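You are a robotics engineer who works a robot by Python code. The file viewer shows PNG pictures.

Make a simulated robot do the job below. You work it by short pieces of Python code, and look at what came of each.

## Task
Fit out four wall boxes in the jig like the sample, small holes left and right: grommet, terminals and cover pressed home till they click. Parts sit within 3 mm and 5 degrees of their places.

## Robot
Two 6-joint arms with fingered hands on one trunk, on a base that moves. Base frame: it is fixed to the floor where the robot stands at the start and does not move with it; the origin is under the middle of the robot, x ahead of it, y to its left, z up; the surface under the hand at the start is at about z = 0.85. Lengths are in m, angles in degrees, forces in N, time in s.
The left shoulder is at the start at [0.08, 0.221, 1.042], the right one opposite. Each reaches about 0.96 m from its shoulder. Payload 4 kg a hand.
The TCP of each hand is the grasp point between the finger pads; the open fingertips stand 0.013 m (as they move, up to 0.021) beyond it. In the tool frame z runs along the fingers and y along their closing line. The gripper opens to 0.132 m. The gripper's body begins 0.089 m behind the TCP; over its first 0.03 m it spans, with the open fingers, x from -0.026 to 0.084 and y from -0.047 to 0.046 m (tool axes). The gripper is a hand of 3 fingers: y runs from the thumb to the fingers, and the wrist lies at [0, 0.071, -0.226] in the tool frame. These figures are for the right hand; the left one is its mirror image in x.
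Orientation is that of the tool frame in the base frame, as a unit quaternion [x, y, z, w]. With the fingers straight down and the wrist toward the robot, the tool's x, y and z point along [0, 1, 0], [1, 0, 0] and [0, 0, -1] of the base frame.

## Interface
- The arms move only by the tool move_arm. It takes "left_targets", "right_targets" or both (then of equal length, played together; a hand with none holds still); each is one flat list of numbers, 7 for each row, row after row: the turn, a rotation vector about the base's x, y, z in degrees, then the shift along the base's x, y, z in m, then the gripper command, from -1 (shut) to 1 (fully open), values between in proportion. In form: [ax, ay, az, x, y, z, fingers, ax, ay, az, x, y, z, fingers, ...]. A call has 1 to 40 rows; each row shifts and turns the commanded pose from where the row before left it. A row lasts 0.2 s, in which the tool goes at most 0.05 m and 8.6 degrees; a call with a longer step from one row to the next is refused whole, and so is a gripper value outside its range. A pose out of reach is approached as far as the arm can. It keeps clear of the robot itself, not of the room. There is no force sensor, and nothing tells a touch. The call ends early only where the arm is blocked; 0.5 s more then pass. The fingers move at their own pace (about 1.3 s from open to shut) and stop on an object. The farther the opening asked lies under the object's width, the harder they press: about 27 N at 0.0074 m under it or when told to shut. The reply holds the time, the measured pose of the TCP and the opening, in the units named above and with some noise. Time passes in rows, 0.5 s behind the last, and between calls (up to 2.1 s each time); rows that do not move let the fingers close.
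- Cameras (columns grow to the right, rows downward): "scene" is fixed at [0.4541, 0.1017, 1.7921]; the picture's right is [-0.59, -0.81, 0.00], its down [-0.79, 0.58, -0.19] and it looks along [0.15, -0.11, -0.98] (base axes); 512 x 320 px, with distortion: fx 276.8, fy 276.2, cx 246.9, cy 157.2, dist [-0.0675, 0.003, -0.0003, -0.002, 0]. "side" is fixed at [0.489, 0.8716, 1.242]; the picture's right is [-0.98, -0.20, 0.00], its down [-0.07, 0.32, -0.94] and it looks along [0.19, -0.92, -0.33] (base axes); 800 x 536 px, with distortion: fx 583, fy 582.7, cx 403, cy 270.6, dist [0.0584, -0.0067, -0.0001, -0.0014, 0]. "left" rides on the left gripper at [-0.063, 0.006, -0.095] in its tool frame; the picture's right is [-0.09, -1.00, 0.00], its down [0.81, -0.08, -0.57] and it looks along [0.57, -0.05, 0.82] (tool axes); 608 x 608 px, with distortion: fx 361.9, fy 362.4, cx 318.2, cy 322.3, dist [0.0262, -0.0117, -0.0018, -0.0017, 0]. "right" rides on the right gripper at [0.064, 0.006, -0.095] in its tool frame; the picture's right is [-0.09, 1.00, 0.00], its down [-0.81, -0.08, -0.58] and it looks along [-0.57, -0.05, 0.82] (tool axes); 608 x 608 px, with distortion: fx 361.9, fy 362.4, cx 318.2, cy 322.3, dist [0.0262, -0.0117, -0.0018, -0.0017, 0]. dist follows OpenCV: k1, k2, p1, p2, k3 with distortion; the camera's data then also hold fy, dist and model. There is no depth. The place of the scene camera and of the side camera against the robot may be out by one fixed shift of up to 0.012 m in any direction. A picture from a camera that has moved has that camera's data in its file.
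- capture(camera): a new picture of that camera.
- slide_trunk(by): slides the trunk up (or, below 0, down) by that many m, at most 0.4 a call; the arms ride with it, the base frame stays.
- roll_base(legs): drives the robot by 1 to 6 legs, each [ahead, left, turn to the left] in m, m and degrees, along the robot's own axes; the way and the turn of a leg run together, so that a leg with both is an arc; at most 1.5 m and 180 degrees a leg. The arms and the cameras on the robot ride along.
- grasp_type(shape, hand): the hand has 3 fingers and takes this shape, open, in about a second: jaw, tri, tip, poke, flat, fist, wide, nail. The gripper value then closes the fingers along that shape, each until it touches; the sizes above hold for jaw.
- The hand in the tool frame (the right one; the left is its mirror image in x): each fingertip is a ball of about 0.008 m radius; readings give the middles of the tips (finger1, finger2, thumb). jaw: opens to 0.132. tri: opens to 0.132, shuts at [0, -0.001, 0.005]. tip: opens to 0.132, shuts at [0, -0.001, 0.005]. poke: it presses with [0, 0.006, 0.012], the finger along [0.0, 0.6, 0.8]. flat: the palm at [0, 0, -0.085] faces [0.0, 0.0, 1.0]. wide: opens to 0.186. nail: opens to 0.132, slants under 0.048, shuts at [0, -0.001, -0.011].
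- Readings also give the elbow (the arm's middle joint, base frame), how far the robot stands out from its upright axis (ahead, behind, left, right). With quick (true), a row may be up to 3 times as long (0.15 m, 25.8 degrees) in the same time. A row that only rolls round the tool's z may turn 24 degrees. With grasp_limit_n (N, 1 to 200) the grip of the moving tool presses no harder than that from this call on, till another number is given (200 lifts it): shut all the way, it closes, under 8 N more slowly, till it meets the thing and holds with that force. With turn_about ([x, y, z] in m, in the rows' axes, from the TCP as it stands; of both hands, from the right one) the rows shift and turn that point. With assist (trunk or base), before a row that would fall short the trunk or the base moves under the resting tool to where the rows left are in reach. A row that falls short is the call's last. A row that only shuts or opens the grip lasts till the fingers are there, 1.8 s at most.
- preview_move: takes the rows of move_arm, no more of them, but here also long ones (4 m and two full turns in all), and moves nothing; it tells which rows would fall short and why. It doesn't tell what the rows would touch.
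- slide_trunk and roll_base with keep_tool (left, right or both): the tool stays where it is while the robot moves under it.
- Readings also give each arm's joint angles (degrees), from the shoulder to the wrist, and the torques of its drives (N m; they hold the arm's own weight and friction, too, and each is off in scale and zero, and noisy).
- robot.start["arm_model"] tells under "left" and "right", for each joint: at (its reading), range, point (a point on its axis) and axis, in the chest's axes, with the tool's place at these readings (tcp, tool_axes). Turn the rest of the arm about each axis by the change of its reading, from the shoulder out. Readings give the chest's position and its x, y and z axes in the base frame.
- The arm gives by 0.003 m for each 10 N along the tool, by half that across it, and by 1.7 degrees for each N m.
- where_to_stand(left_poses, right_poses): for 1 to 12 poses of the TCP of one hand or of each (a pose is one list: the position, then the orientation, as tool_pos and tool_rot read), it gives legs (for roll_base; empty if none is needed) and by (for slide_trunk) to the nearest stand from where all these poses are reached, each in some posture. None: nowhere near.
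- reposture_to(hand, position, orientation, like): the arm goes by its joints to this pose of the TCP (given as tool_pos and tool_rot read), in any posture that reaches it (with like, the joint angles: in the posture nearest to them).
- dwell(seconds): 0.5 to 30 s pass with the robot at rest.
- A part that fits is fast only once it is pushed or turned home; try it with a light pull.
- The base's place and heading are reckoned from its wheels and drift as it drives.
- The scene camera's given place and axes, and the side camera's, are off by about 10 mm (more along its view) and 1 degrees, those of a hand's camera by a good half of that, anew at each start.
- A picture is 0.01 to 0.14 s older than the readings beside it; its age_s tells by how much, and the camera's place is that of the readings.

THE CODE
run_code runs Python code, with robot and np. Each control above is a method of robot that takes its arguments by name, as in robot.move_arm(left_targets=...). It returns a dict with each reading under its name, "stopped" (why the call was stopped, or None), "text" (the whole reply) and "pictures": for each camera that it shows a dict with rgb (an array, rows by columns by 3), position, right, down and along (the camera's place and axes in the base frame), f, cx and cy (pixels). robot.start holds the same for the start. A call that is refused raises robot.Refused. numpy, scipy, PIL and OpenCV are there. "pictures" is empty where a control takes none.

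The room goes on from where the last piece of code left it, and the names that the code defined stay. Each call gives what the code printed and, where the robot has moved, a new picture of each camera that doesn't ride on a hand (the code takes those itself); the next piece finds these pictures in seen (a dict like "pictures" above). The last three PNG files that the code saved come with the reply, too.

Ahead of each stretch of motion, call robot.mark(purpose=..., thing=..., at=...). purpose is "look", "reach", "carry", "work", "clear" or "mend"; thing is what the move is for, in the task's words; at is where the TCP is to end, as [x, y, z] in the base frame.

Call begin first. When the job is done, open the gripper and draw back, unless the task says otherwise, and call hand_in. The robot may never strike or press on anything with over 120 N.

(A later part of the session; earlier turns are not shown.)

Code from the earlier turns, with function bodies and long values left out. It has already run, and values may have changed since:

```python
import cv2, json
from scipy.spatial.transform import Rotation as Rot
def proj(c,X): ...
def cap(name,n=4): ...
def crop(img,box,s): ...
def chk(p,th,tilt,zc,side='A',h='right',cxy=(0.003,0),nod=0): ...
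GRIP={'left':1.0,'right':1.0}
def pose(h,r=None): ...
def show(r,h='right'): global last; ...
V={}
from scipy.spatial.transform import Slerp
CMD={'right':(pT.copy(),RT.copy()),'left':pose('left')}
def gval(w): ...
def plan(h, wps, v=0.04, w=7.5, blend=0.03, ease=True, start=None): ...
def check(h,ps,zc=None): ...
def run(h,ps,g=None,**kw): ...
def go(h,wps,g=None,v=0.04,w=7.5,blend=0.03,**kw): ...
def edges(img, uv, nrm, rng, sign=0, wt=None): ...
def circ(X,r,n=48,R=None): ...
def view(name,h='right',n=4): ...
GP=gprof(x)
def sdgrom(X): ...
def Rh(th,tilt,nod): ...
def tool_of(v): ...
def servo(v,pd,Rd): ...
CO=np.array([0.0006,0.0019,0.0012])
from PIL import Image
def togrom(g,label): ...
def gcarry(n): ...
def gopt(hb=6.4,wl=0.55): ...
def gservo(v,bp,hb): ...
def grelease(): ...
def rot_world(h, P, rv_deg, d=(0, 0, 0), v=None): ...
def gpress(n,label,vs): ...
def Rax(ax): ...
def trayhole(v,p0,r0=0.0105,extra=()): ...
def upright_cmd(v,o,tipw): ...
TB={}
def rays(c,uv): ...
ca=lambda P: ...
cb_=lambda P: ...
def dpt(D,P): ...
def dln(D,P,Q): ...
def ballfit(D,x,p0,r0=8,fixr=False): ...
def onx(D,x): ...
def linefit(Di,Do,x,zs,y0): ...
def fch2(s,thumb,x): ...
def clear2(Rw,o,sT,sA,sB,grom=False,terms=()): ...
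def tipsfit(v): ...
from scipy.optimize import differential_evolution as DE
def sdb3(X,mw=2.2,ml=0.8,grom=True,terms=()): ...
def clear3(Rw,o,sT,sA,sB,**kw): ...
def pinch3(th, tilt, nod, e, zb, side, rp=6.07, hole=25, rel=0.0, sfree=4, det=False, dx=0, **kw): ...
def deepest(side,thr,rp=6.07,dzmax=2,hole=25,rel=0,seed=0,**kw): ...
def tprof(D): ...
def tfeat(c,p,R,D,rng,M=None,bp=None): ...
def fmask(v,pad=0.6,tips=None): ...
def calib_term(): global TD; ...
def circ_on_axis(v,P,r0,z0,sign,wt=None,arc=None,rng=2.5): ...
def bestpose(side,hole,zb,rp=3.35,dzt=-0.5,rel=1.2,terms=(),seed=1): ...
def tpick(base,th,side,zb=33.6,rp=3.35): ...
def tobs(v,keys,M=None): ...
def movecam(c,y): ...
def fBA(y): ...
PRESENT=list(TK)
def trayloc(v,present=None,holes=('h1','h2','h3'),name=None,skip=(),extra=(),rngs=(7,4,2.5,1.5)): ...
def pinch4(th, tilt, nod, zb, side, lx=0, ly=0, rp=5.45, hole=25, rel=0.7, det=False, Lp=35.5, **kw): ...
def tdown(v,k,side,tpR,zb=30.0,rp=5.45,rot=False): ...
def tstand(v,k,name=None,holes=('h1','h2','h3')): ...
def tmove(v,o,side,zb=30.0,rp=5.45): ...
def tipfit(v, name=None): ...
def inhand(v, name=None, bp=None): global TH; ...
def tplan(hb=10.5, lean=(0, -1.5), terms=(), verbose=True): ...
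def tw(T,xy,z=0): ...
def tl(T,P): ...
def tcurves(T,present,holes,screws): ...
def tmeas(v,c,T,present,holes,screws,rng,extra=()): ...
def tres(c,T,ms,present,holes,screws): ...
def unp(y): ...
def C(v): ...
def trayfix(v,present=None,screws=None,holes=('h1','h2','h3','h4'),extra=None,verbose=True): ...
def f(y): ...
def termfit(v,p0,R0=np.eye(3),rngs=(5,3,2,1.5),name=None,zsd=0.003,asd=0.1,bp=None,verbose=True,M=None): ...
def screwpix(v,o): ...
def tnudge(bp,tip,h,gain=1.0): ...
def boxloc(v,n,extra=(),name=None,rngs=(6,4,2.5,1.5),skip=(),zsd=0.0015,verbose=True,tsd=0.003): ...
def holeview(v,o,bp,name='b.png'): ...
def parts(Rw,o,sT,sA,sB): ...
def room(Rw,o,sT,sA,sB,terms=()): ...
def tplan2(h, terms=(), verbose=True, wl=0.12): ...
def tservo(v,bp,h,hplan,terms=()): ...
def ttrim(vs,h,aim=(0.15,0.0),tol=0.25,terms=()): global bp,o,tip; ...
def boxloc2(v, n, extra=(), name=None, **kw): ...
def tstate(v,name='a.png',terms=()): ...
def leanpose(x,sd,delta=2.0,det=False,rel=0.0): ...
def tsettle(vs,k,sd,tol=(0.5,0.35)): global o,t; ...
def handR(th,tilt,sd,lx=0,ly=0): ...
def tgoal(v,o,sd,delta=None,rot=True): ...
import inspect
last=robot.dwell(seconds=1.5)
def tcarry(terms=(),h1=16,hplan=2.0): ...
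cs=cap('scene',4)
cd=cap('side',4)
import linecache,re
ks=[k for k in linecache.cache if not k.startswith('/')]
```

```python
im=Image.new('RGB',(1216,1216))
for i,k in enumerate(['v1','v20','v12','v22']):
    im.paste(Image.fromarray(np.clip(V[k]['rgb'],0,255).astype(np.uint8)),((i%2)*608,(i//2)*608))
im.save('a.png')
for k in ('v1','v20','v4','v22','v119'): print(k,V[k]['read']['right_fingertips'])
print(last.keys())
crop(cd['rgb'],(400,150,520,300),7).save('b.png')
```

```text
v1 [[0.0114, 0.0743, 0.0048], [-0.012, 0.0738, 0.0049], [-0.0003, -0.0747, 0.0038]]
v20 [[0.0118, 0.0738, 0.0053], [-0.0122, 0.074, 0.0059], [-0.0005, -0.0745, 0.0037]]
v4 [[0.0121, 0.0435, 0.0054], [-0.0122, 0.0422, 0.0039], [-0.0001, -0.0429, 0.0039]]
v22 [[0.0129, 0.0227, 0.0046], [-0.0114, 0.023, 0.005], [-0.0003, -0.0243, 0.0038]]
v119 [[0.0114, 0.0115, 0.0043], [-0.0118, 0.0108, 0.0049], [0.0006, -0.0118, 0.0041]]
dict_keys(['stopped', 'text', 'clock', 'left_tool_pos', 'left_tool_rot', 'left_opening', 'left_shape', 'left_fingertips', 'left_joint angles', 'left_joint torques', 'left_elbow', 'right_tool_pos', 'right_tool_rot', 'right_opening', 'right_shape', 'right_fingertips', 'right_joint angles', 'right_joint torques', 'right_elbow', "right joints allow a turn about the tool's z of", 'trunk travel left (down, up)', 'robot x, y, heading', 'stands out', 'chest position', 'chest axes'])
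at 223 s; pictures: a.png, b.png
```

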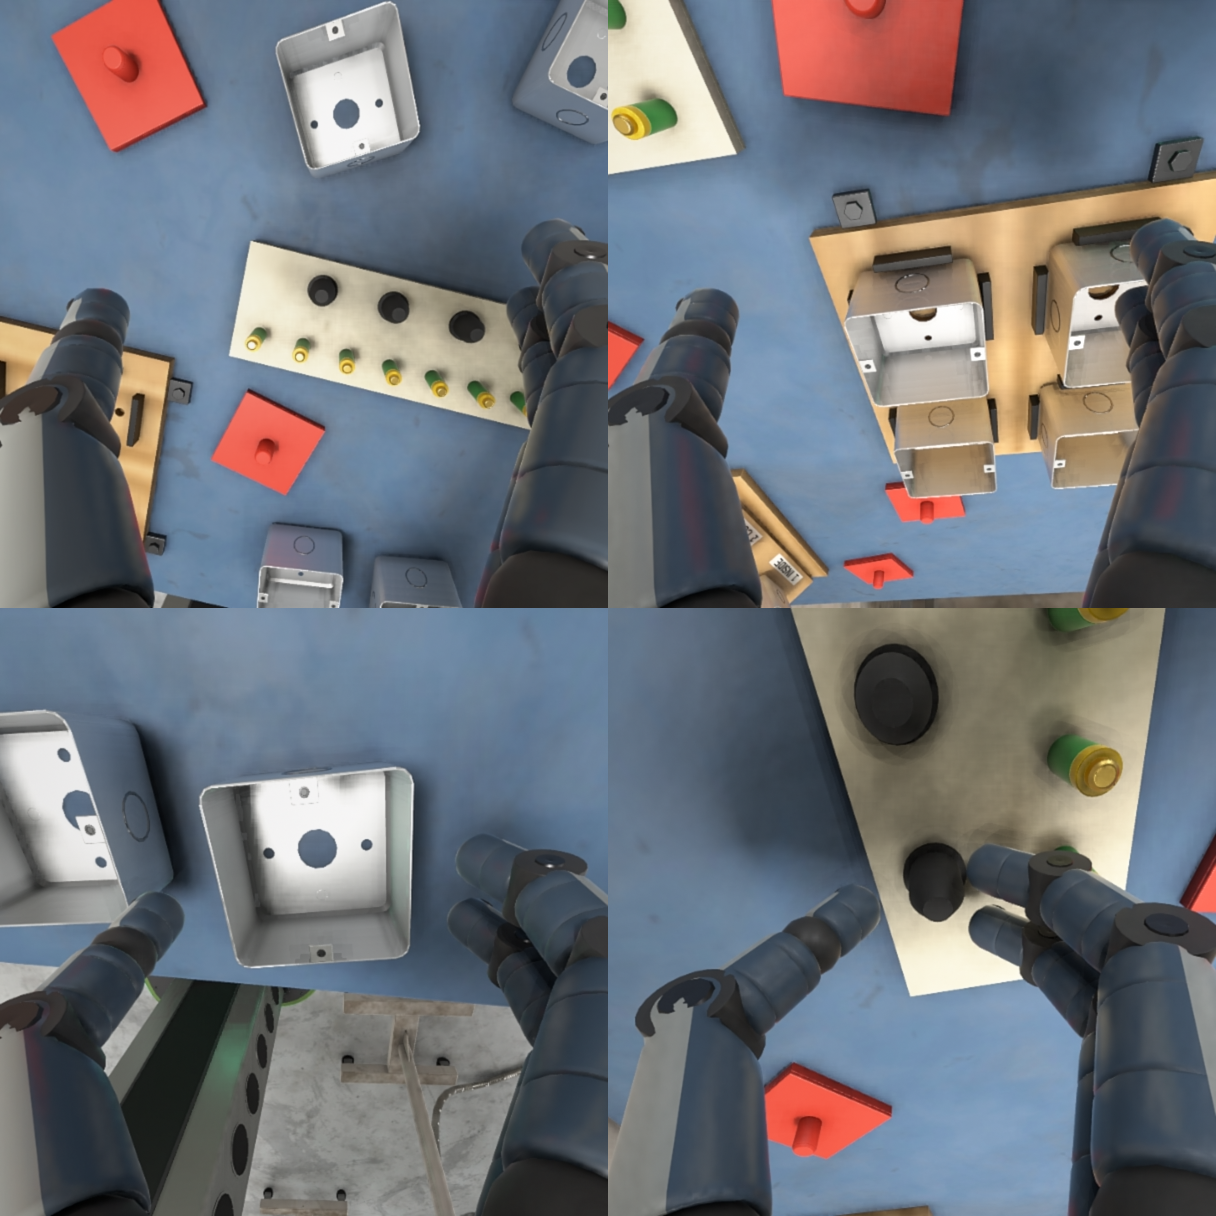

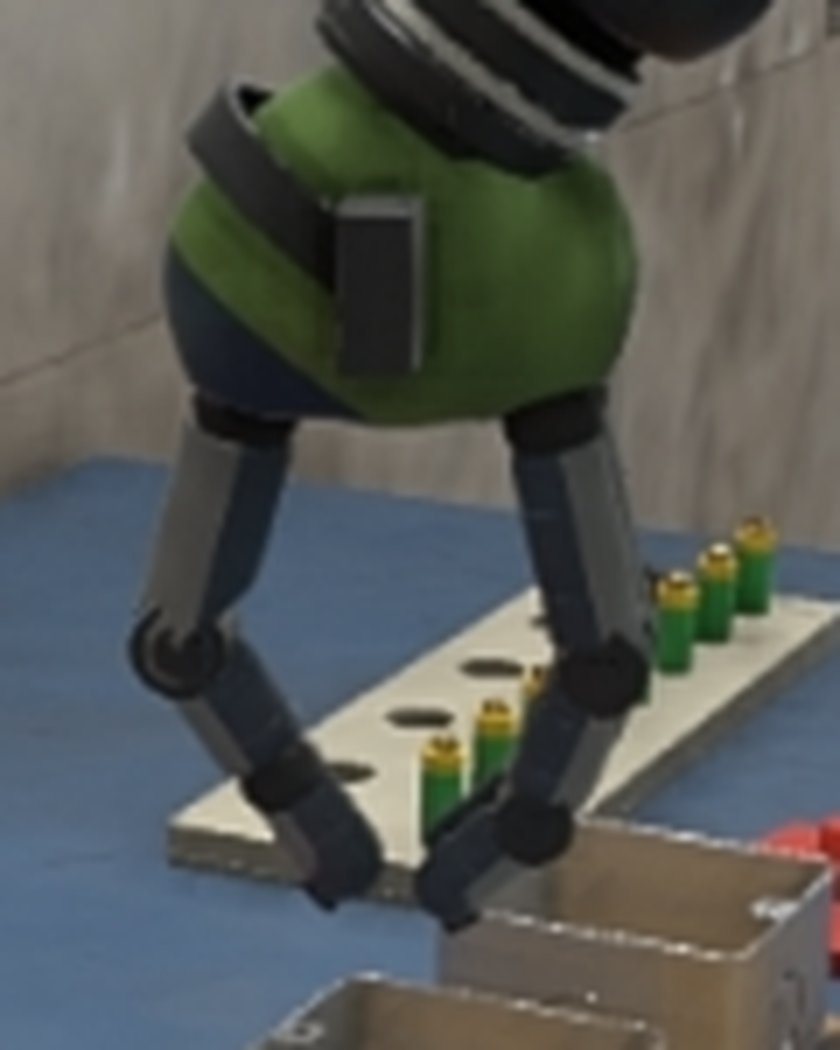

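```python
print(GP)
def leanp(x,delta,det=False,S=(11.6,8.9,12.5),mg=None):
    th,tilt,lx,ly,h=x;ax=np.array([np.tan(np.radians(lx)),np.tan(np.radians(ly)),1]);ax/=np.linalg.norm(ax)
    rv=np.cross([0,0,1],ax);Q=Rot.from_rotvec(rv/max(np.linalg.norm(rv),1e-9)*np.arccos(ax[2])).as_matrix()
    T=np.array([0,-11.4,3.7]);A=np.array([-12,12.5,5.0]);d=(A-T)/np.linalg.norm(A-T)
    R0=Rh(th,0,0);u=R0@d;R1=Rot.from_rotvec(np.cross(u,np.r_[u[:2],0]/np.linalg.norm(u[:2]))).as_matrix()@R0
    R=Q@Rot.from_rotvec(np.radians(tilt)*(R1@d)).as_matrix()@R1
    o_=np.array([0,25,h+1.25])+ax*(33+delta)-R@(T+(A-T)*0.515)
    r=room(R,o_,*S)
    X=np.array([0,25,h+1.25])+np.linspace(6,33,10)[:,None]*ax;tb=min((sdgrom(X-[0,0,1.3])-6).min(),(34.3-6-np.abs(X[:,:2]).max(1)).min())
    if det: return R,o_,r.round(1),round(tb,1),parts(R,o_,*S).round(1).tolist()
    return min(r.min(),tb)
for delta in (0,1.5):
  for L in (3,6,9,13,18):
    def cost(x):
        return x[4]+6*max(0,-leanp(x,delta))+6*max(0,np.hypot(x[2],x[3])-L)
    r=DE(cost,[(5,55),(-15,25),(-L,L),(-L,L),(-6,8)],seed=1,maxiter=70,popsize=10,tol=1e-4,polish=False)
    print(delta,L,r.x.round(1),leanp(r.x,delta,True)[2:])
```

```text
[(np.float64(0.012433687345797563), 0), (np.float64(0.012433687345797563), np.float64(0.0024691065064026876)), (np.float64(0.00988100296887164), np.float64(0.0025691065064026874)), (np.float64(0.00988100296887164), np.float64(0.017689281790839784)), (np.float64(0.004944105490106531), np.float64(0.02769591957001945))]
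0 3 [20.1  3.  -0.3 -2.9  3.4] (array([0., 0., 0.]), np.float64(3.6), [[2.2, 2.0, 11.3, 13.1], [12.6, 25.0, 4.3, 0.0], [3.2, 3.7, 7.3, 16.5]])
0 6 [22.9  6.9 -0.5 -5.8  3.2] (array([0. , 0.1, 0. ]), np.float64(3.9), [[2.2, 2.0, 10.9, 12.2], [13.8, 24.0, 5.4, 0.1], [3.2, 6.0, 4.9, 14.6]])
0 9 [ 5.5 11.7 -2.2 -5.8  3.5] (array([0. , 0.1, 0. ]), np.float64(3.9), [[2.2, 8.2, 4.9, 8.3], [7.9, 25.6, 1.3, 2.3], [3.2, 2.1, 13.6, 17.8]])
0 13 [ 5.7 11.1 -2.  -5.6  3.5] (array([0., 0., 0.]), np.float64(3.9), [[2.2, 8.0, 5.1, 8.5], [7.9, 25.5, 1.2, 2.2], [3.2, 2.0, 13.5, 17.9]])
0 18 [ 27.4  13.4  -0.3 -10.5   2.9] (array([0. , 0.1, 0. ]), np.float64(4.4), [[2.2, 2.0, 10.3, 10.8], [15.8, 20.9, 7.5, 0.1], [3.2, 9.7, 1.2, 11.5]])
1.5 3 [20.2  3.  -0.3 -2.9  1.9] (array([0., 0., 0.]), np.float64(3.6), [[2.2, 2.0, 11.3, 13.1], [12.6, 25.1, 4.3, 0.0], [3.2, 3.8, 7.2, 16.4]])
1.5 6 [23.4  6.9 -0.4 -5.9  1.7] (array([0., 0., 0.]), np.float64(3.9), [[2.2, 2.0, 10.9, 12.2], [14.0, 23.6, 5.6, 0.0], [3.2, 6.3, 4.5, 14.3]])
1.5 9 [26.1 10.5 -0.4 -8.5  1.5] (array([0., 0., 0.]), np.float64(4.2), [[2.3, 2.0, 10.6, 11.4], [15.1, 21.8, 6.7, 0.0], [3.2, 8.5, 2.3, 12.5]])
1.5 13 [ 27.4  12.6  -0.3 -10.    1.5] (array([0.1, 0. , 0. ]), np.float64(4.3), [[2.3, 2.1, 10.3, 10.9], [15.7, 20.9, 7.4, 0.0], [3.2, 9.6, 1.2, 11.5]])
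1.5 18 [ 27.3  12.8  -0.3 -10.1   1.4] (array([0., 0., 0.]), np.float64(4.4), [[2.2, 2.1, 10.2, 10.8], [15.7, 20.8, 7.4, 0.0], [3.2, 9.7, 1.2, 11.5]])
at 223 s; pictures: none, as the robot has not moved
```

```python
im=Image.new('RGB',(1500,1000))
for i,k in enumerate(['v90','v91','v92','v94','v101','v102']):
    g_=255*(np.clip(V[k]['rgb'],0,255)/230).clip(0,1)**0.7
    im.paste(crop(g_,(285,240,335,290),10),((i%3)*500,(i//3)*500))
im.save('a.png')
for k in ('v114','v115','v116','v117','v118','v119','v101','v103','v104','v105'): print(k,(np.array(V[k]['read']['right_fingertips'])*1000).round(1).tolist(),V[k]['read']['right_opening'])
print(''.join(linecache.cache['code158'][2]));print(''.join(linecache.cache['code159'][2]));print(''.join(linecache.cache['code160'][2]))
```

```text
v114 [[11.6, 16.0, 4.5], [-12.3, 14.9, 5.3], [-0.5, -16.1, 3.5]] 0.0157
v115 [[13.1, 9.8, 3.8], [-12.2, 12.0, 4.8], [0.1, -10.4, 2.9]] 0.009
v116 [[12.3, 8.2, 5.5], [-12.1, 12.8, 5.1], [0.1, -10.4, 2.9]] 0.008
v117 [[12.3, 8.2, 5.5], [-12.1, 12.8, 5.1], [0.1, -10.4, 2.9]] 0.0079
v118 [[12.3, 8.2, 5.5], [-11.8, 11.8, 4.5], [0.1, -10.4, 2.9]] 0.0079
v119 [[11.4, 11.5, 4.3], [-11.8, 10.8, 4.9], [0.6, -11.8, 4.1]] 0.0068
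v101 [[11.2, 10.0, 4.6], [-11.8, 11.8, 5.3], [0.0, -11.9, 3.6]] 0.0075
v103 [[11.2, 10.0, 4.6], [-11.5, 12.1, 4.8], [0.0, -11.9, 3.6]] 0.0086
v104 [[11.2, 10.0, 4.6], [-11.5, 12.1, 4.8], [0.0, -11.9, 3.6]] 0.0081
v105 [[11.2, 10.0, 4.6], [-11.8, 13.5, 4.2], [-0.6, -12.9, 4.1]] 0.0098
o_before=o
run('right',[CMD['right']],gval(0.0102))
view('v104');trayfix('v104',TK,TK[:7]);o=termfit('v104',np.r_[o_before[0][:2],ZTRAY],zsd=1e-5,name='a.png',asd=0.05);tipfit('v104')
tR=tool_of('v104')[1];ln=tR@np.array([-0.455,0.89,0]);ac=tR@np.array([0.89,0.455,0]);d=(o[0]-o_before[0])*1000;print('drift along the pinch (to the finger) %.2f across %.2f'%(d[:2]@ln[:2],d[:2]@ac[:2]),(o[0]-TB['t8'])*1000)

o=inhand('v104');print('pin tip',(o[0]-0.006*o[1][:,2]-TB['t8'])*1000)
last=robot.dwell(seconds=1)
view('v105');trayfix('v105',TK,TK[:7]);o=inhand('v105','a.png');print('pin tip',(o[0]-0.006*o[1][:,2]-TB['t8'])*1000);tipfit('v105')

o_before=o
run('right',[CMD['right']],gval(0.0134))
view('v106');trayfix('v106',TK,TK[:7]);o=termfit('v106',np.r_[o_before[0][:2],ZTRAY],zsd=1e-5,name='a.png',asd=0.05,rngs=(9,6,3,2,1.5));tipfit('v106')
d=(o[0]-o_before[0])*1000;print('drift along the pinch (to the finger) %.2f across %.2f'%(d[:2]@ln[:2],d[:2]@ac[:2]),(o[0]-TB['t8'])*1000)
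at 223 s; pictures: a.png
```

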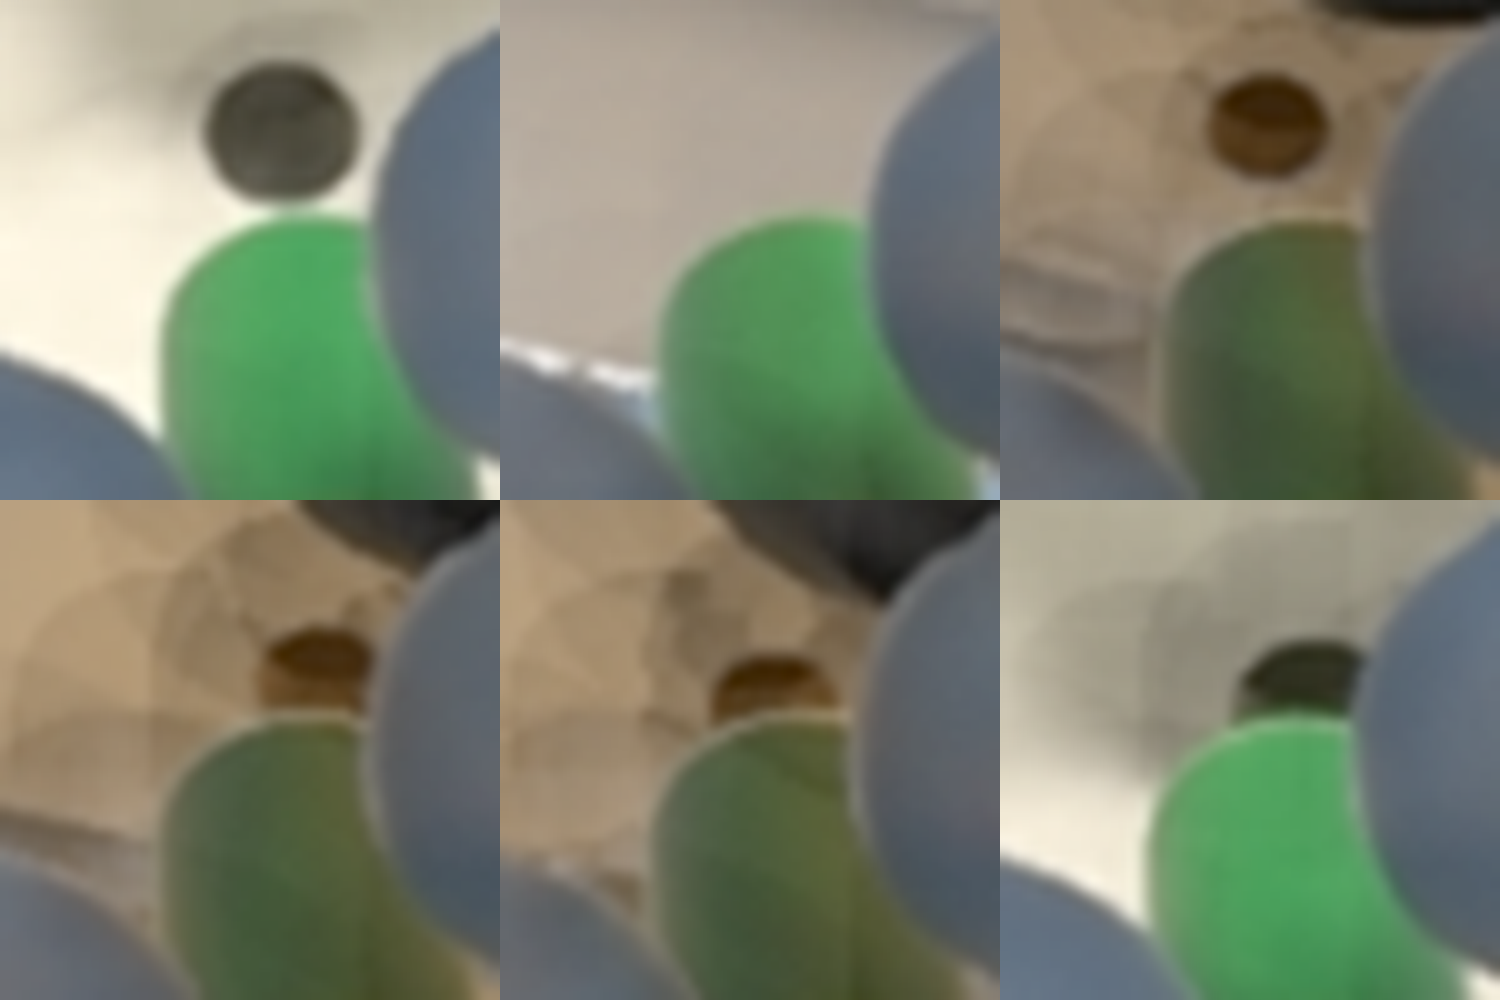

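```python
robot.mark(purpose='mend',thing='terminal',at=[0.52,-0.459,0.93])
r=robot.grasp_type(shape='flat',hand='right');show(r);GRIP['right']=1.0;print(r['right_fingertips'],r['text'][:300])
view('v120');Image.fromarray(np.clip(V['v120']['rgb'],0,255).astype(np.uint8)).save('a.png')
crop(cap('side',4)['rgb'],(400,150,520,300),6).save('b.png')
```

```text
stopped: None | t 224.3 | right [0.5809, 0.0959, 0.9642] [0.711, -0.703, -0.022, 0.01] open 0.0 q [-35.4, 25.1, 0.0, 67.4, -22.4, -61.7, -139.8] chest [0.0023, 0.0017, 1.5408]
[[0.0122, 0.0205, 0.0167], [-0.0119, 0.0226, 0.0165], [-0.0005, 0.0203, 0.0027]] clock: 224.3
left_tool_pos: [0.3231, 0.4728, 0.9971]
left_tool_rot: [0.52, 0.799, 0.292, 0.071]
left_opening: 0.1321
left_shape: jaw
left_fingertips: [[-0.0117, 0.0738, 0.005], [0.0124, 0.0739, 0.0051], [-0.0001, -0.0754, 0.0043]]
left_joint angles: [42.0, -16.1, 0.0, 120.9, -12.8, -107.9, -17.9]
le
at 224 s; pictures: scene, side, a.png, b.png
```

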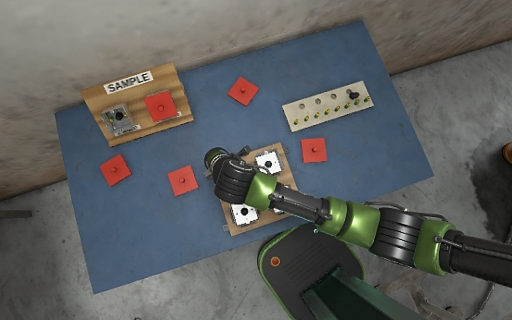

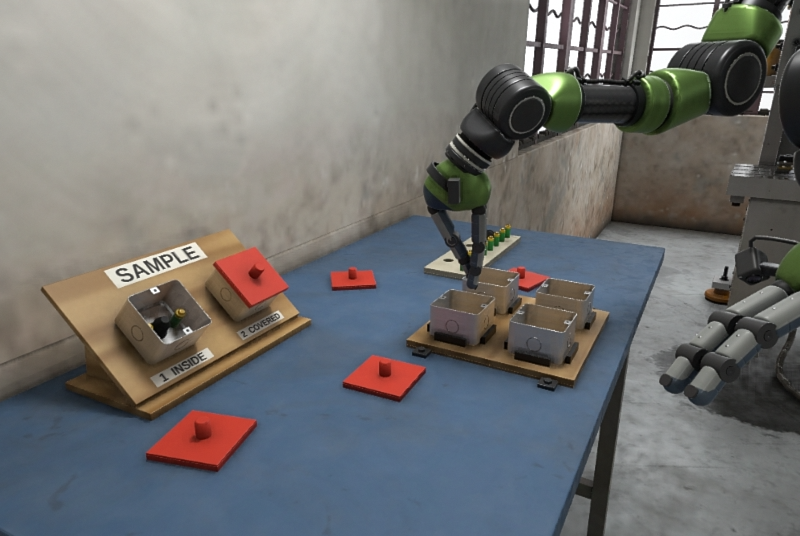

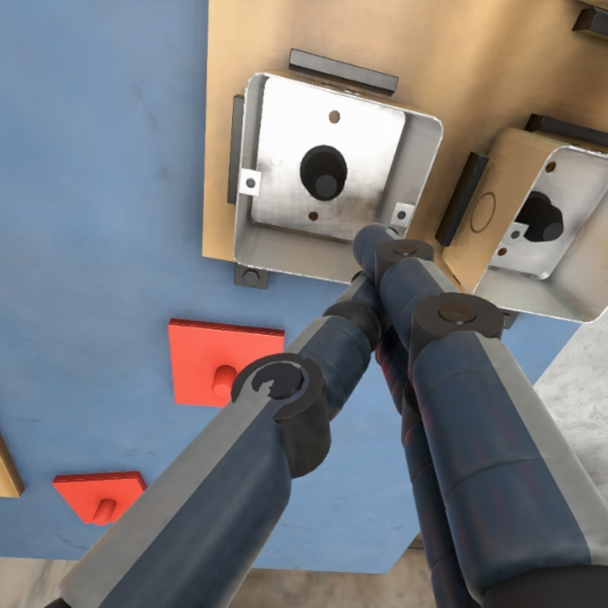

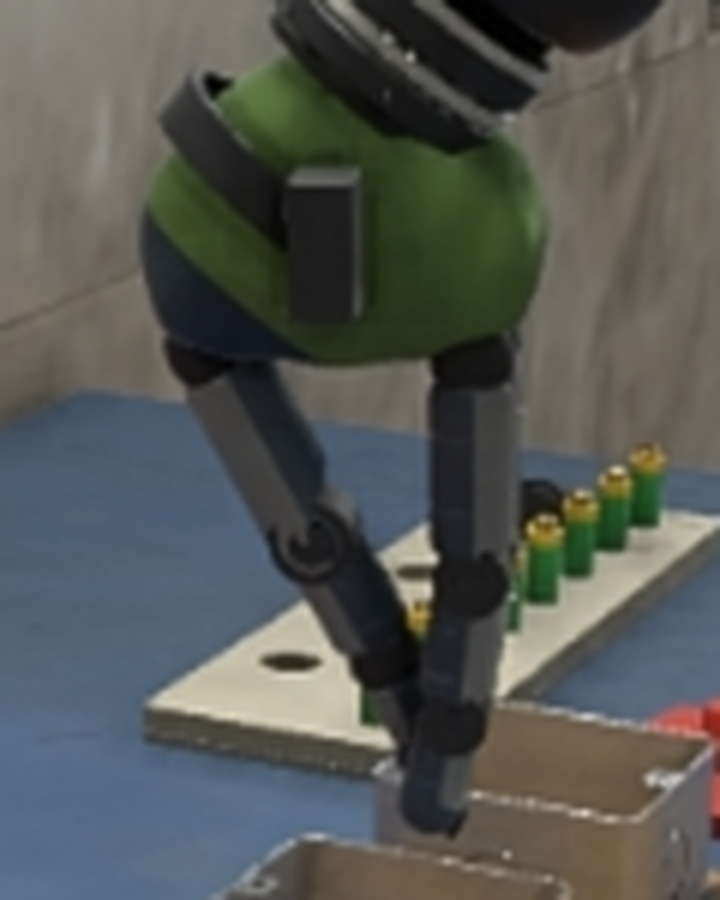

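```python
p0,R0_=CMD['right'];Rp=handR(-38,3,-1)[0]
tg_=np.array([0.520,-0.459,0.965]);sl=Slerp([0,1],Rot.from_matrix([R0_,Rp]))
robot.mark(purpose='mend',thing='terminal',at=list(map(float,tg_)))
ps=plan('right',[(p0+(tg_-p0)*0.5,sl(0.5).as_matrix())],v=0.04)
r=run('right',ps,-0.3,grasp_limit_n=200);print(r['right_fingertips'])
view('v121');Image.fromarray(np.clip(V['v121']['rgb'],0,255).astype(np.uint8)).save('a.png')
```

```text
stopped: None | t 226.8 | right [0.5529, -0.1828, 0.9649] [-0.583, 0.812, 0.033, -0.017] open 0.0 q [-7.2, 6.1, 0.0, 94.0, -15.4, -67.6, -152.1] chest [0.0019, 0.0012, 1.541]
   meas-cmd mm [ 3.6 -2.5 -0.6] deg [0.19 0.18 0.08] tq [-0.35, 11.11, -1.05, 6.75, -0.21, 0.36, 0.03]
[[0.0122, 0.022, 0.0156], [-0.0125, 0.0228, 0.0159], [-0.0005, 0.0203, 0.0027]]
at 227 s; pictures: scene, side, a.png
```

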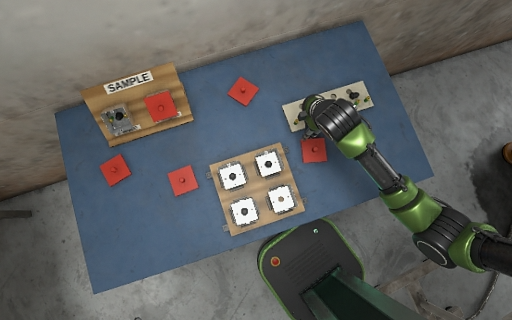

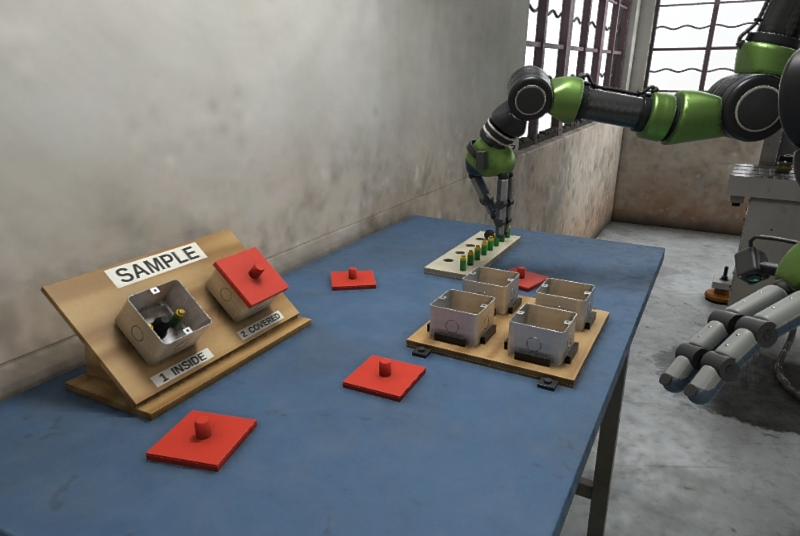

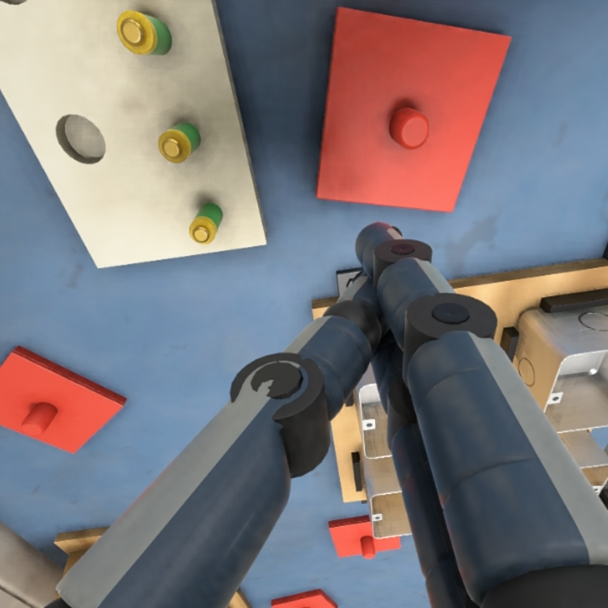

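```python
r=robot.grasp_type(shape='tip',hand='right');show(r);GRIP['right']=1.0
DELTA=1.2;TILT=1.5
def tpose(top,th,sd,delta=None):
    R,_,P=handR(th,TILT*-sd,sd);P=P+[-0.4*sd,0.7,0]
    return top+[0,0,(DELTA if delta is None else delta)/1000]-R@P/1000,R,P
def tgoal(v,o,sd,delta=None,rot=True):
    tp,tR=tool_of(v);th=np.degrees(np.arctan2(-tR[1,1],-tR[0,1]));top=o[0]+o[1][:,2]*0.027
    pd,R,P=tpose(top,th,sd,delta)
    if not rot: R=tR;pd=top+[0,0,(DELTA if delta is None else delta)/1000]-R@P/1000
    print('   move',((pd-tp)*1000).round(2),'top in tool',(tR.T@(top-tp)*1000).round(2),'want',(R.T@(top-pd)*1000).round(2));return servo(v,pd,R)
k='t1';side=-1
pd,Rp,_=tpose(TB[k]+[0,0,0.027],2.0,side)
print(TB[k],chk(pd,2.0,0,1.541))
robot.mark(purpose='reach',thing='terminal',at=list(map(float,pd+CO)))
ps=plan('right',[(pd+CO+[0,0,0.04],Rp),(pd+CO+[0,0,0.011],Rp)],v=0.016,blend=0.01);print(len(ps),check('right',ps))
run('right',ps,gval(0.0155))
v='v122';view(v);others=[x for x in PRESENT if x!=k];trayfix(v,PRESENT,others);o=termfit(v,TB[k],zsd=1e-5,asd=0.02,name='a.png');t=tgoal(v,o,side)
Image.fromarray(np.clip(V[v]['rgb'],0,255).astype(np.uint8)).save('c.png')
```

```text
stopped: None | t 227.7 | right [0.553, -0.1826, 0.9649] [-0.583, 0.811, 0.033, -0.017] open 0.131 q [-7.3, 6.1, 0.0, 94.0, -15.5, -67.6, -152.1] chest [0.0019, 0.001, 1.541]
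[ 0.5988 -0.2014  0.8622] NO0.016 [-4, 11, 75, -7, -46, -172] el 1.18
ik err 0.0195 min [  -7.    7.   74.  -14.  -66. -172.] max [  -3.   14.   92.   -5.  -52. -156.]
7 0.0194601396196899
stopped: None | t 230.0 | right [0.5902, -0.1987, 0.9422] [-0.684, 0.728, 0.034, -0.025] open 0.0129 q [-2.9, 11.6, 0.0, 83.4, -3.8, -59.8, -172.6] chest [0.0021, 0.0009, 1.541]
   meas-cmd mm [-10.7   6.7  35.3] deg [-0.15  0.08 -5.5 ] tq [-0.63, 12.41, -1.13, 7.27, -0.06, 0.33, -0.02]
v122 fix [-0.18 -0.58 -0.43] [ 0.01  0.03 -0.03] ['e+', 'e-', 'f+', 'h1'] 0.14
v122 terminal [ 0.5988 -0.2014  0.8622] axis [-0.    -0.004  1.   ] lean 0.2 top in tool [  1.64 -14.63  49.74] [-0.004  0.083 -0.997] res 0.08 n [28, 21, 28, 36]
   move [ 11.29  -7.83 -45.27] top in tool [  1.64 -14.63  49.74] want [-5.82  0.82  5.69]
at 230 s; pictures: scene, side, a.png, c.png
```

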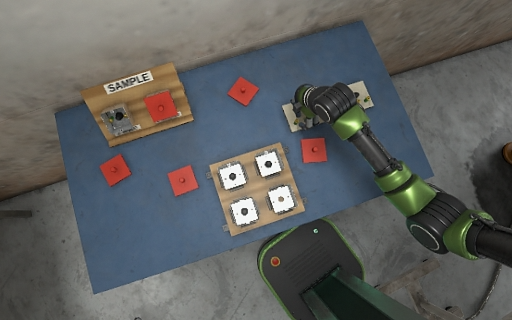

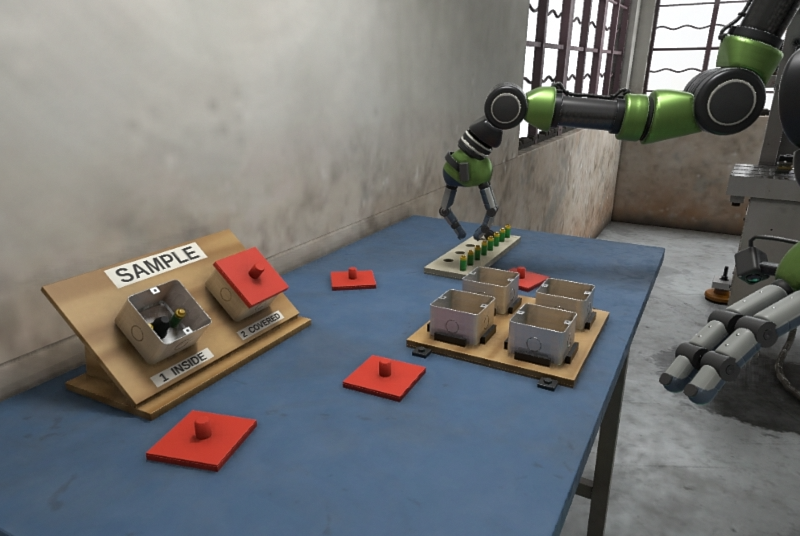

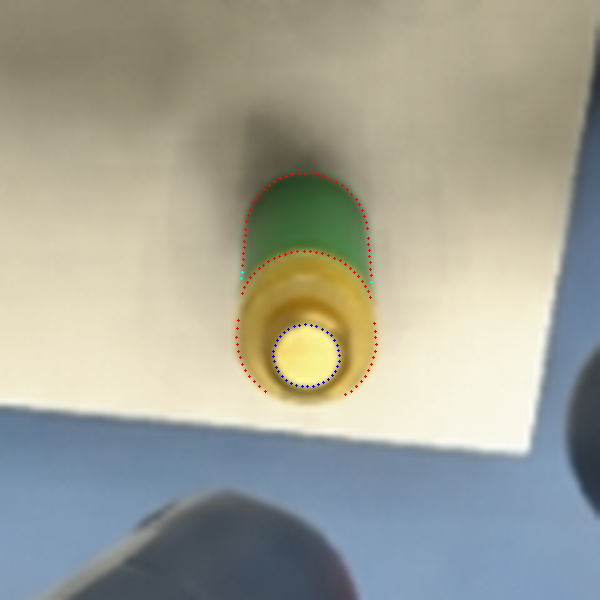

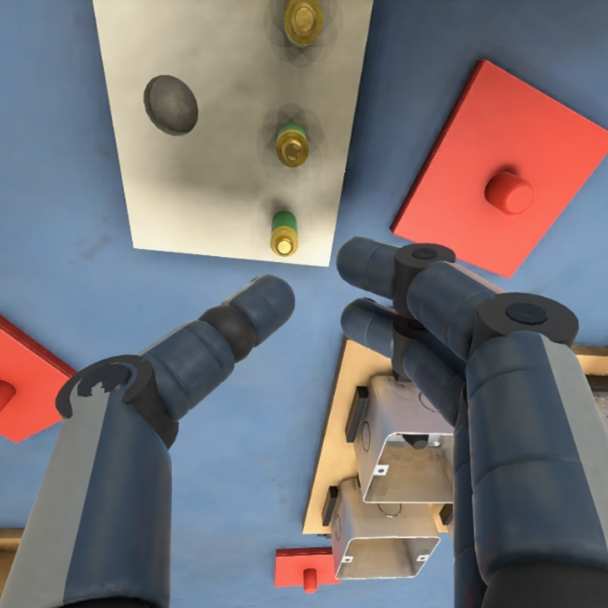

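```python
print(last['text'][-400:])
p_,R_=pose('right');CMD['right']=(p_-[0.001,-0.001,0],R_)
pd,Rp,_=tpose(o[0]+[0,0,0.027],-10,side);print(chk(pd,-10,0,1.541))
go('right',[(pd+CO+[0,0,0.013],Rp)],v=0.014)
v='v123';view(v);trayfix(v,PRESENT,others);o=termfit(v,TB[k],zsd=1e-5,asd=0.02,name='a.png');t=tgoal(v,o,side)
```

```text
row 4 (row 4: joint 6 at its end (1 is at the shoulder); short by 0.008 m and 3.0 degrees)
right joints allow a turn about the tool's z of: [130.0, 0.0]
trunk travel left (down, up): [-0.794, 0.046]
robot x, y, heading: [0.0028, 0.0017, 0.1]
stands out: [0.653, 0.29, 0.518, 0.296]
chest position: [0.0021, 0.0009, 1.541]
chest axes: [[1.0, 0.0, -0.0017], [0.0, 1.0, -0.0002], [0.0017, 0.0002, 1.0]]
ok [-3, 11, 75, -12, -47, -162] el 1.18
ik err 0.0000 min [  -3.   12.   74.   -8.  -59. -171.] max [  -3.   14.   81.   -5.  -54. -164.]
stopped: None | t 231.3 | right [0.5993, -0.2083, 0.9087] [-0.643, 0.765, 0.033, -0.024] open 0.0143 q [-2.6, 13.6, 0.0, 75.1, -8.5, -54.1, -164.5] chest [0.0022, 0.0009, 1.541]
   meas-cmd mm [-0.3 -2.8 -0.2] deg [-0.41  0.01  0.17] tq [-0.02, 13.12, -1.19, 6.96, -0.12, 0.5, 0.05]
code142:22: RuntimeWarning: invalid value encountered in cast
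  for (r0,z0),(r1,z1) in zip(prof[:-1],prof[1:]): cv2.fillConvexPoly(M,cv2.convexHull(proj(c,np.r_[circ(p+R@[0,0,z0],r0+.002,24,R),circ(p+R@[0,0,z1],r1+.002,24,R)]).round().astype(np.int32)),1)
Traceback (most recent call last):
  File "code184", line 6, in <module>
    v='v123';view(v);trayfix(v,PRESENT,others);o=termfit(v,TB[k],zsd=1e-5,asd=0.02,name='a.png');t=tgoal(v,o,side)
                     ~~~~~~~^^^^^^^^^^^^^^^^^^
  File "code143", line 11, in trayfix
    rr=least_squares(lambda yy:np.r_[tres(movecam(c0,yy),TRY,ms,present,holes,screws),0.4*yy/np.r_[[0.0008]*3,[0.0012]*3]],y,loss='soft_l1',f_scale=0.3,x_scale=1e-3);y=rr.x
  File "code143", line 11, in <lambda>
    rr=least_squares(lambda yy:np.r_[tres(movecam(c0,yy),TRY,ms,present,holes,screws),0.4*yy/np.r_[[0.0008]*3,[0.0012]*3]],y,loss='soft_l1',f_scale=0.3,x_scale=1e-3);y=rr.x
                                     ~~~~^^^^^^^^^^^^^^^^^^^^^^^^^^^^^^^^^^^^^^^^^^^^
  File "code142", line 40, in tres
    return np.concatenate(out)
           ~~~~~~~~~~~~~~^^^^^
ValueError: need at least one array to concatenate
at 231 s; pictures: scene, side
```

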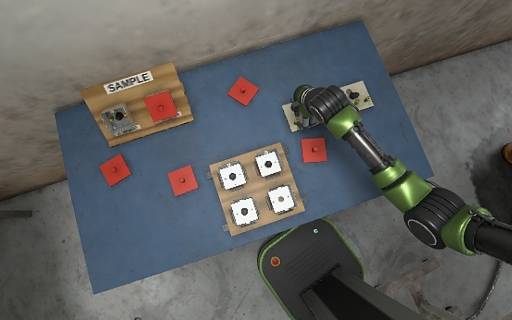

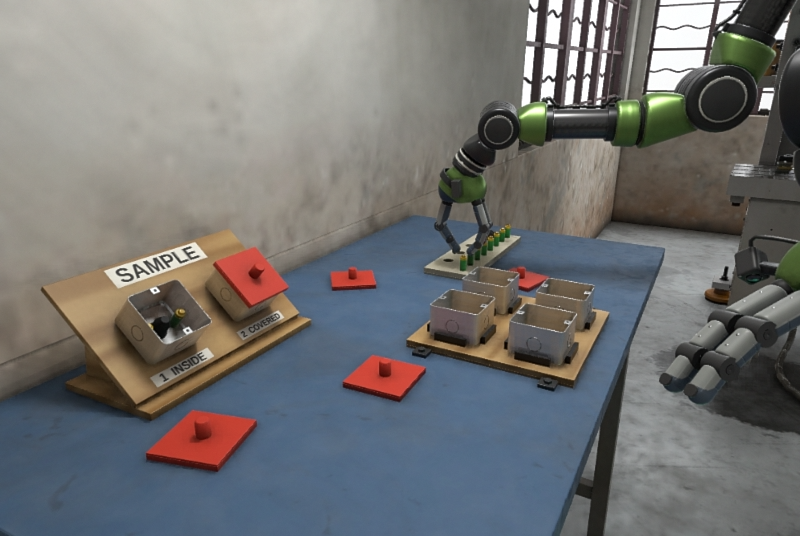

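```python
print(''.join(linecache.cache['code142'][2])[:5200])
Image.fromarray(np.clip(V['v123']['rgb'],0,255).astype(np.uint8)).save('c.png')
```

```text
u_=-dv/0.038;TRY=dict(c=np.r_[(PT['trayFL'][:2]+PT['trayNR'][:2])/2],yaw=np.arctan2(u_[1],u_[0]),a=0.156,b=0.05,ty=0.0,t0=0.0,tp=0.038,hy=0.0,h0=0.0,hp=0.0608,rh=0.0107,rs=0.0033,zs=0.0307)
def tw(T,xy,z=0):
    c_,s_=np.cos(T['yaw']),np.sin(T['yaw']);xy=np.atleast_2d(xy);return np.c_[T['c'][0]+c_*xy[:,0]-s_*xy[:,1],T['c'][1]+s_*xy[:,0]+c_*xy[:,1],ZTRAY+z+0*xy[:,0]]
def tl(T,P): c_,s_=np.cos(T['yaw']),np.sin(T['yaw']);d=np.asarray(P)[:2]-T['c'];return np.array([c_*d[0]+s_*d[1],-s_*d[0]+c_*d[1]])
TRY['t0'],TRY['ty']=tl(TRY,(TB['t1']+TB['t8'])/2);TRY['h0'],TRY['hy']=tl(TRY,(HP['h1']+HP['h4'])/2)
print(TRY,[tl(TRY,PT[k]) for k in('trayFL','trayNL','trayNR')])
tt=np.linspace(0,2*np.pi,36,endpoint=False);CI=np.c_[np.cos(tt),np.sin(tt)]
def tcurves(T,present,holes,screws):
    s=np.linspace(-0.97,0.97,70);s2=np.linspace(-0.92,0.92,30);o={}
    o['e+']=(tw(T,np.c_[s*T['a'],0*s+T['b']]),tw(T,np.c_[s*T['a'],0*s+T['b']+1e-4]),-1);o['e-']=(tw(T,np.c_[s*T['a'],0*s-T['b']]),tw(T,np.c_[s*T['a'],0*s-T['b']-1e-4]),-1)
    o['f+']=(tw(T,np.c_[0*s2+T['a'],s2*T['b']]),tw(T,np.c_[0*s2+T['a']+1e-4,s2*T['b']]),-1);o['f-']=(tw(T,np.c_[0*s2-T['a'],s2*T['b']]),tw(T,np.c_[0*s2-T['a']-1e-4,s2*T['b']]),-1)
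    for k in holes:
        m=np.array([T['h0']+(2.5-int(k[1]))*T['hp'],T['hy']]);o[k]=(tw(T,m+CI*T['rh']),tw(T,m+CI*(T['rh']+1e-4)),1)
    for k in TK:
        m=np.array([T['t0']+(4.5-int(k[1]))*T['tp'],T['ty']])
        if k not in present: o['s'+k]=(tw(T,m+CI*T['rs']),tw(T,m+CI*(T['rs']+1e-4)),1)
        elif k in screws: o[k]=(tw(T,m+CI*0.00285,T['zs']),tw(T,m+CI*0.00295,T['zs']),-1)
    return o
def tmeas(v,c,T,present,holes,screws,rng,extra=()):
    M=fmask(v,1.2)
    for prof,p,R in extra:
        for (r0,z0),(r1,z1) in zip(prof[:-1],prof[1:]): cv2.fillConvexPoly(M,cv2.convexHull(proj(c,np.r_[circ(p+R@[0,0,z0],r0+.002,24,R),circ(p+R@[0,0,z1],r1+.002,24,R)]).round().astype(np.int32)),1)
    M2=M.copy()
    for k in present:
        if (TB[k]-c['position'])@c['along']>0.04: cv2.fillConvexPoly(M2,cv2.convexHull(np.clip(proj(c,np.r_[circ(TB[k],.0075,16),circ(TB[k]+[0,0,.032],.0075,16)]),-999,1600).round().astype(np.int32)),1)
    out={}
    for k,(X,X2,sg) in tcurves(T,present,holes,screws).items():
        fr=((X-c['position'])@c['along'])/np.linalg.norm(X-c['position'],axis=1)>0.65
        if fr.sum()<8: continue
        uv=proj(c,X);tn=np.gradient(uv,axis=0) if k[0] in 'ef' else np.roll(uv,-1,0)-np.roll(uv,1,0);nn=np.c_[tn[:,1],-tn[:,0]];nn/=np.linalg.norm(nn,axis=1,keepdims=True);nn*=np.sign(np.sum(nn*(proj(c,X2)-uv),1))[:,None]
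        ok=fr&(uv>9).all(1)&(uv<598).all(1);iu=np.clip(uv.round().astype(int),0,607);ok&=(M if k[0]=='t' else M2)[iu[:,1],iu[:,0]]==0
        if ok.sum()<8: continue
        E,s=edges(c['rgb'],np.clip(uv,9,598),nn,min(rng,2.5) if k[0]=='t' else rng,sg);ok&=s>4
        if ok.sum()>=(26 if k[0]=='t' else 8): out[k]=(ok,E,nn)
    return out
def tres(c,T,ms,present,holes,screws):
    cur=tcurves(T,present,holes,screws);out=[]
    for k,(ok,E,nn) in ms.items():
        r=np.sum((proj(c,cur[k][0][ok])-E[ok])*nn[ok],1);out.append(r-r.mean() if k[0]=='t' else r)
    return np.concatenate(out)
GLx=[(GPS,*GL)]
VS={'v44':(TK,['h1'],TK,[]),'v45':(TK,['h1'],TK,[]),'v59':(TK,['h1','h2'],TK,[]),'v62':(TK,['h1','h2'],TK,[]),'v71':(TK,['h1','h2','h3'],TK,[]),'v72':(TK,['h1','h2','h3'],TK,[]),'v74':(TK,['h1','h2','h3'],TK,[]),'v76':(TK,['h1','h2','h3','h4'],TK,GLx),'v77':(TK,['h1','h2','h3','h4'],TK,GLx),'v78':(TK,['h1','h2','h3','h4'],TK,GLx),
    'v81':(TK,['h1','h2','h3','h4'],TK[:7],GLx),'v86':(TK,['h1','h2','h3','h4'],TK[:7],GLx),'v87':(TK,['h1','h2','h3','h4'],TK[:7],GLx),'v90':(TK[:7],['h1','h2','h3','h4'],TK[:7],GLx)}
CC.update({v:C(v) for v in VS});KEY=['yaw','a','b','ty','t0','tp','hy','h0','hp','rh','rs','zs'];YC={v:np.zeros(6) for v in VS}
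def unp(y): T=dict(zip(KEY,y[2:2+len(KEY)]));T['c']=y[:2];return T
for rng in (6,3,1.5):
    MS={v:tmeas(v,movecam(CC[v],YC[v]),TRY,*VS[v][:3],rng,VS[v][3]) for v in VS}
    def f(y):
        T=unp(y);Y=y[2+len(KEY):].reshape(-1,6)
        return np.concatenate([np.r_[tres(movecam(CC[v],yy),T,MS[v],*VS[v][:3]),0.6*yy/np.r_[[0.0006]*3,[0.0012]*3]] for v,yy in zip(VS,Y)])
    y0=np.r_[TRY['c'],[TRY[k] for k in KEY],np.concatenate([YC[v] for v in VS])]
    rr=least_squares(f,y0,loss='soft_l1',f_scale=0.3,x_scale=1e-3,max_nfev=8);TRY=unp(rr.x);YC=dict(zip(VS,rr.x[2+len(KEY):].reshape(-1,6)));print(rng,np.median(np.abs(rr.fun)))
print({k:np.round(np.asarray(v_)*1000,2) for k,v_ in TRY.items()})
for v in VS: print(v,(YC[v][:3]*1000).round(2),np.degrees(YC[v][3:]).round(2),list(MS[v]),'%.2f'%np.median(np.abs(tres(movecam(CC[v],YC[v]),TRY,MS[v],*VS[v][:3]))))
at 231 s; pictures: c.png
```

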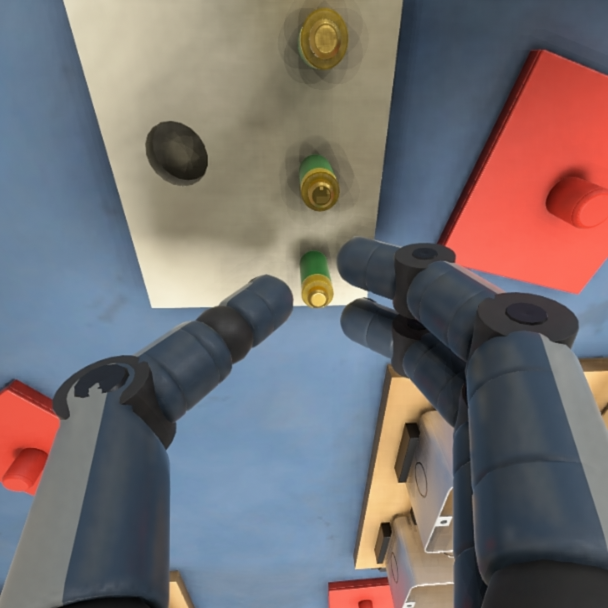

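```python
def tmeas(v,c,T,present,holes,screws,rng,extra=()):
    M=fmask(v,1.2);infr=lambda p:((p-c['position'])@c['along'])/np.linalg.norm(p-c['position'])>0.68
    for prof,p,R in extra:
        if not infr(p): continue
        for (r0,z0),(r1,z1) in zip(prof[:-1],prof[1:]): cv2.fillConvexPoly(M,cv2.convexHull(np.clip(proj(c,np.r_[circ(p+R@[0,0,z0],r0+.002,24,R),circ(p+R@[0,0,z1],r1+.002,24,R)]),-999,1600).round().astype(np.int32)),1)
    M2=M.copy()
    for k in present:
        if infr(TB[k]): cv2.fillConvexPoly(M2,cv2.convexHull(np.clip(proj(c,np.r_[circ(TB[k],.0075,16),circ(TB[k]+[0,0,.032],.0075,16)]),-999,1600).round().astype(np.int32)),1)
    out={}
    for k,(X,X2,sg) in tcurves(T,present,holes,screws).items():
        fr=((X-c['position'])@c['along'])/np.linalg.norm(X-c['position'],axis=1)>0.65
        if fr.sum()<8: continue
        uv=proj(c,X);tn=np.gradient(uv,axis=0) if k[0] in 'ef' else np.roll(uv,-1,0)-np.roll(uv,1,0);nn=np.c_[tn[:,1],-tn[:,0]];nn/=np.linalg.norm(nn,axis=1,keepdims=True);nn*=np.sign(np.sum(nn*(proj(c,X2)-uv),1))[:,None]
        ok=fr&(uv>9).all(1)&(uv<598).all(1);iu=np.clip(np.nan_to_num(uv),0,607).round().astype(int);ok&=(M if k[0]=='t' else M2)[iu[:,1],iu[:,0]]==0
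        if ok.sum()<8: continue
        E,s=edges(c['rgb'],np.clip(uv,9,598),np.nan_to_num(nn),min(rng,2.5) if k[0]=='t' else rng,sg);ok&=s>4
        if ok.sum()>=(26 if k[0]=='t' else 8): out[k]=(ok,E,nn)
    return out
trayfix(v,PRESENT,others);o=termfit(v,TB[k],zsd=1e-5,asd=0.02,name='a.png');t=tgoal(v,o,side)
assert np.abs(t[0]-CMD['right'][0])[:2].max()<0.003
run('right',[(t[0]+[0,0,z],t[1]) for z in (0.007,0.002,0,0)])
v='v124';view(v);trayfix(v,PRESENT,others);o=termfit(v,o[0],zsd=1e-5,asd=0.02,name='a.png');t=tgoal(v,o,side,rot=False)
```

```text
v123 fix [1.31 0.13 0.46] [0.01 0.19 0.02] ['e+', 'e-', 'h1', 't3'] 0.14
v123 terminal [ 0.5988 -0.2014  0.8622] axis [ 0.004 -0.002  1.   ] lean 0.3 top in tool [-6.84 -0.29 18.06] [-0.005  0.077 -0.997] res 0.10 n [28, 40, 28, 36]
   move [  0.28   1.03 -12.45] top in tool [-6.84 -0.29 18.06] want [-5.82  0.82  5.69]
stopped: None | t 232.3 | right [0.5992, -0.2061, 0.8955] [-0.642, 0.765, 0.039, -0.019] open 0.0143 q [-2.4, 14.1, 0.0, 72.5, -7.9, -51.9, -164.3] chest [0.0023, 0.0009, 1.541]
   meas-cmd mm [-0.7 -1.6 -1. ] deg [0.11 0.02 0.11] tq [-0.47, 13.09, -0.91, 6.19, -0.09, 0.56, 0.03]
v124 fix [ 0.21  0.37 -0.28] [-0.01  0.14  0.01] ['e+', 'e-', 'h1', 't3'] 0.15
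v124 terminal [ 0.5988 -0.2013  0.8622] axis [ 0.003 -0.005  1.   ] lean 0.3 top in tool [-4.77  1.02  6.22] [-0.016  0.081 -0.997] res 0.09 n [28, 47, 27, 36]
   move [-0.42 -0.98 -0.54] top in tool [-4.77  1.02  6.22] want [-5.82  0.82  5.69]
at 232 s; pictures: scene, side, a.png
```

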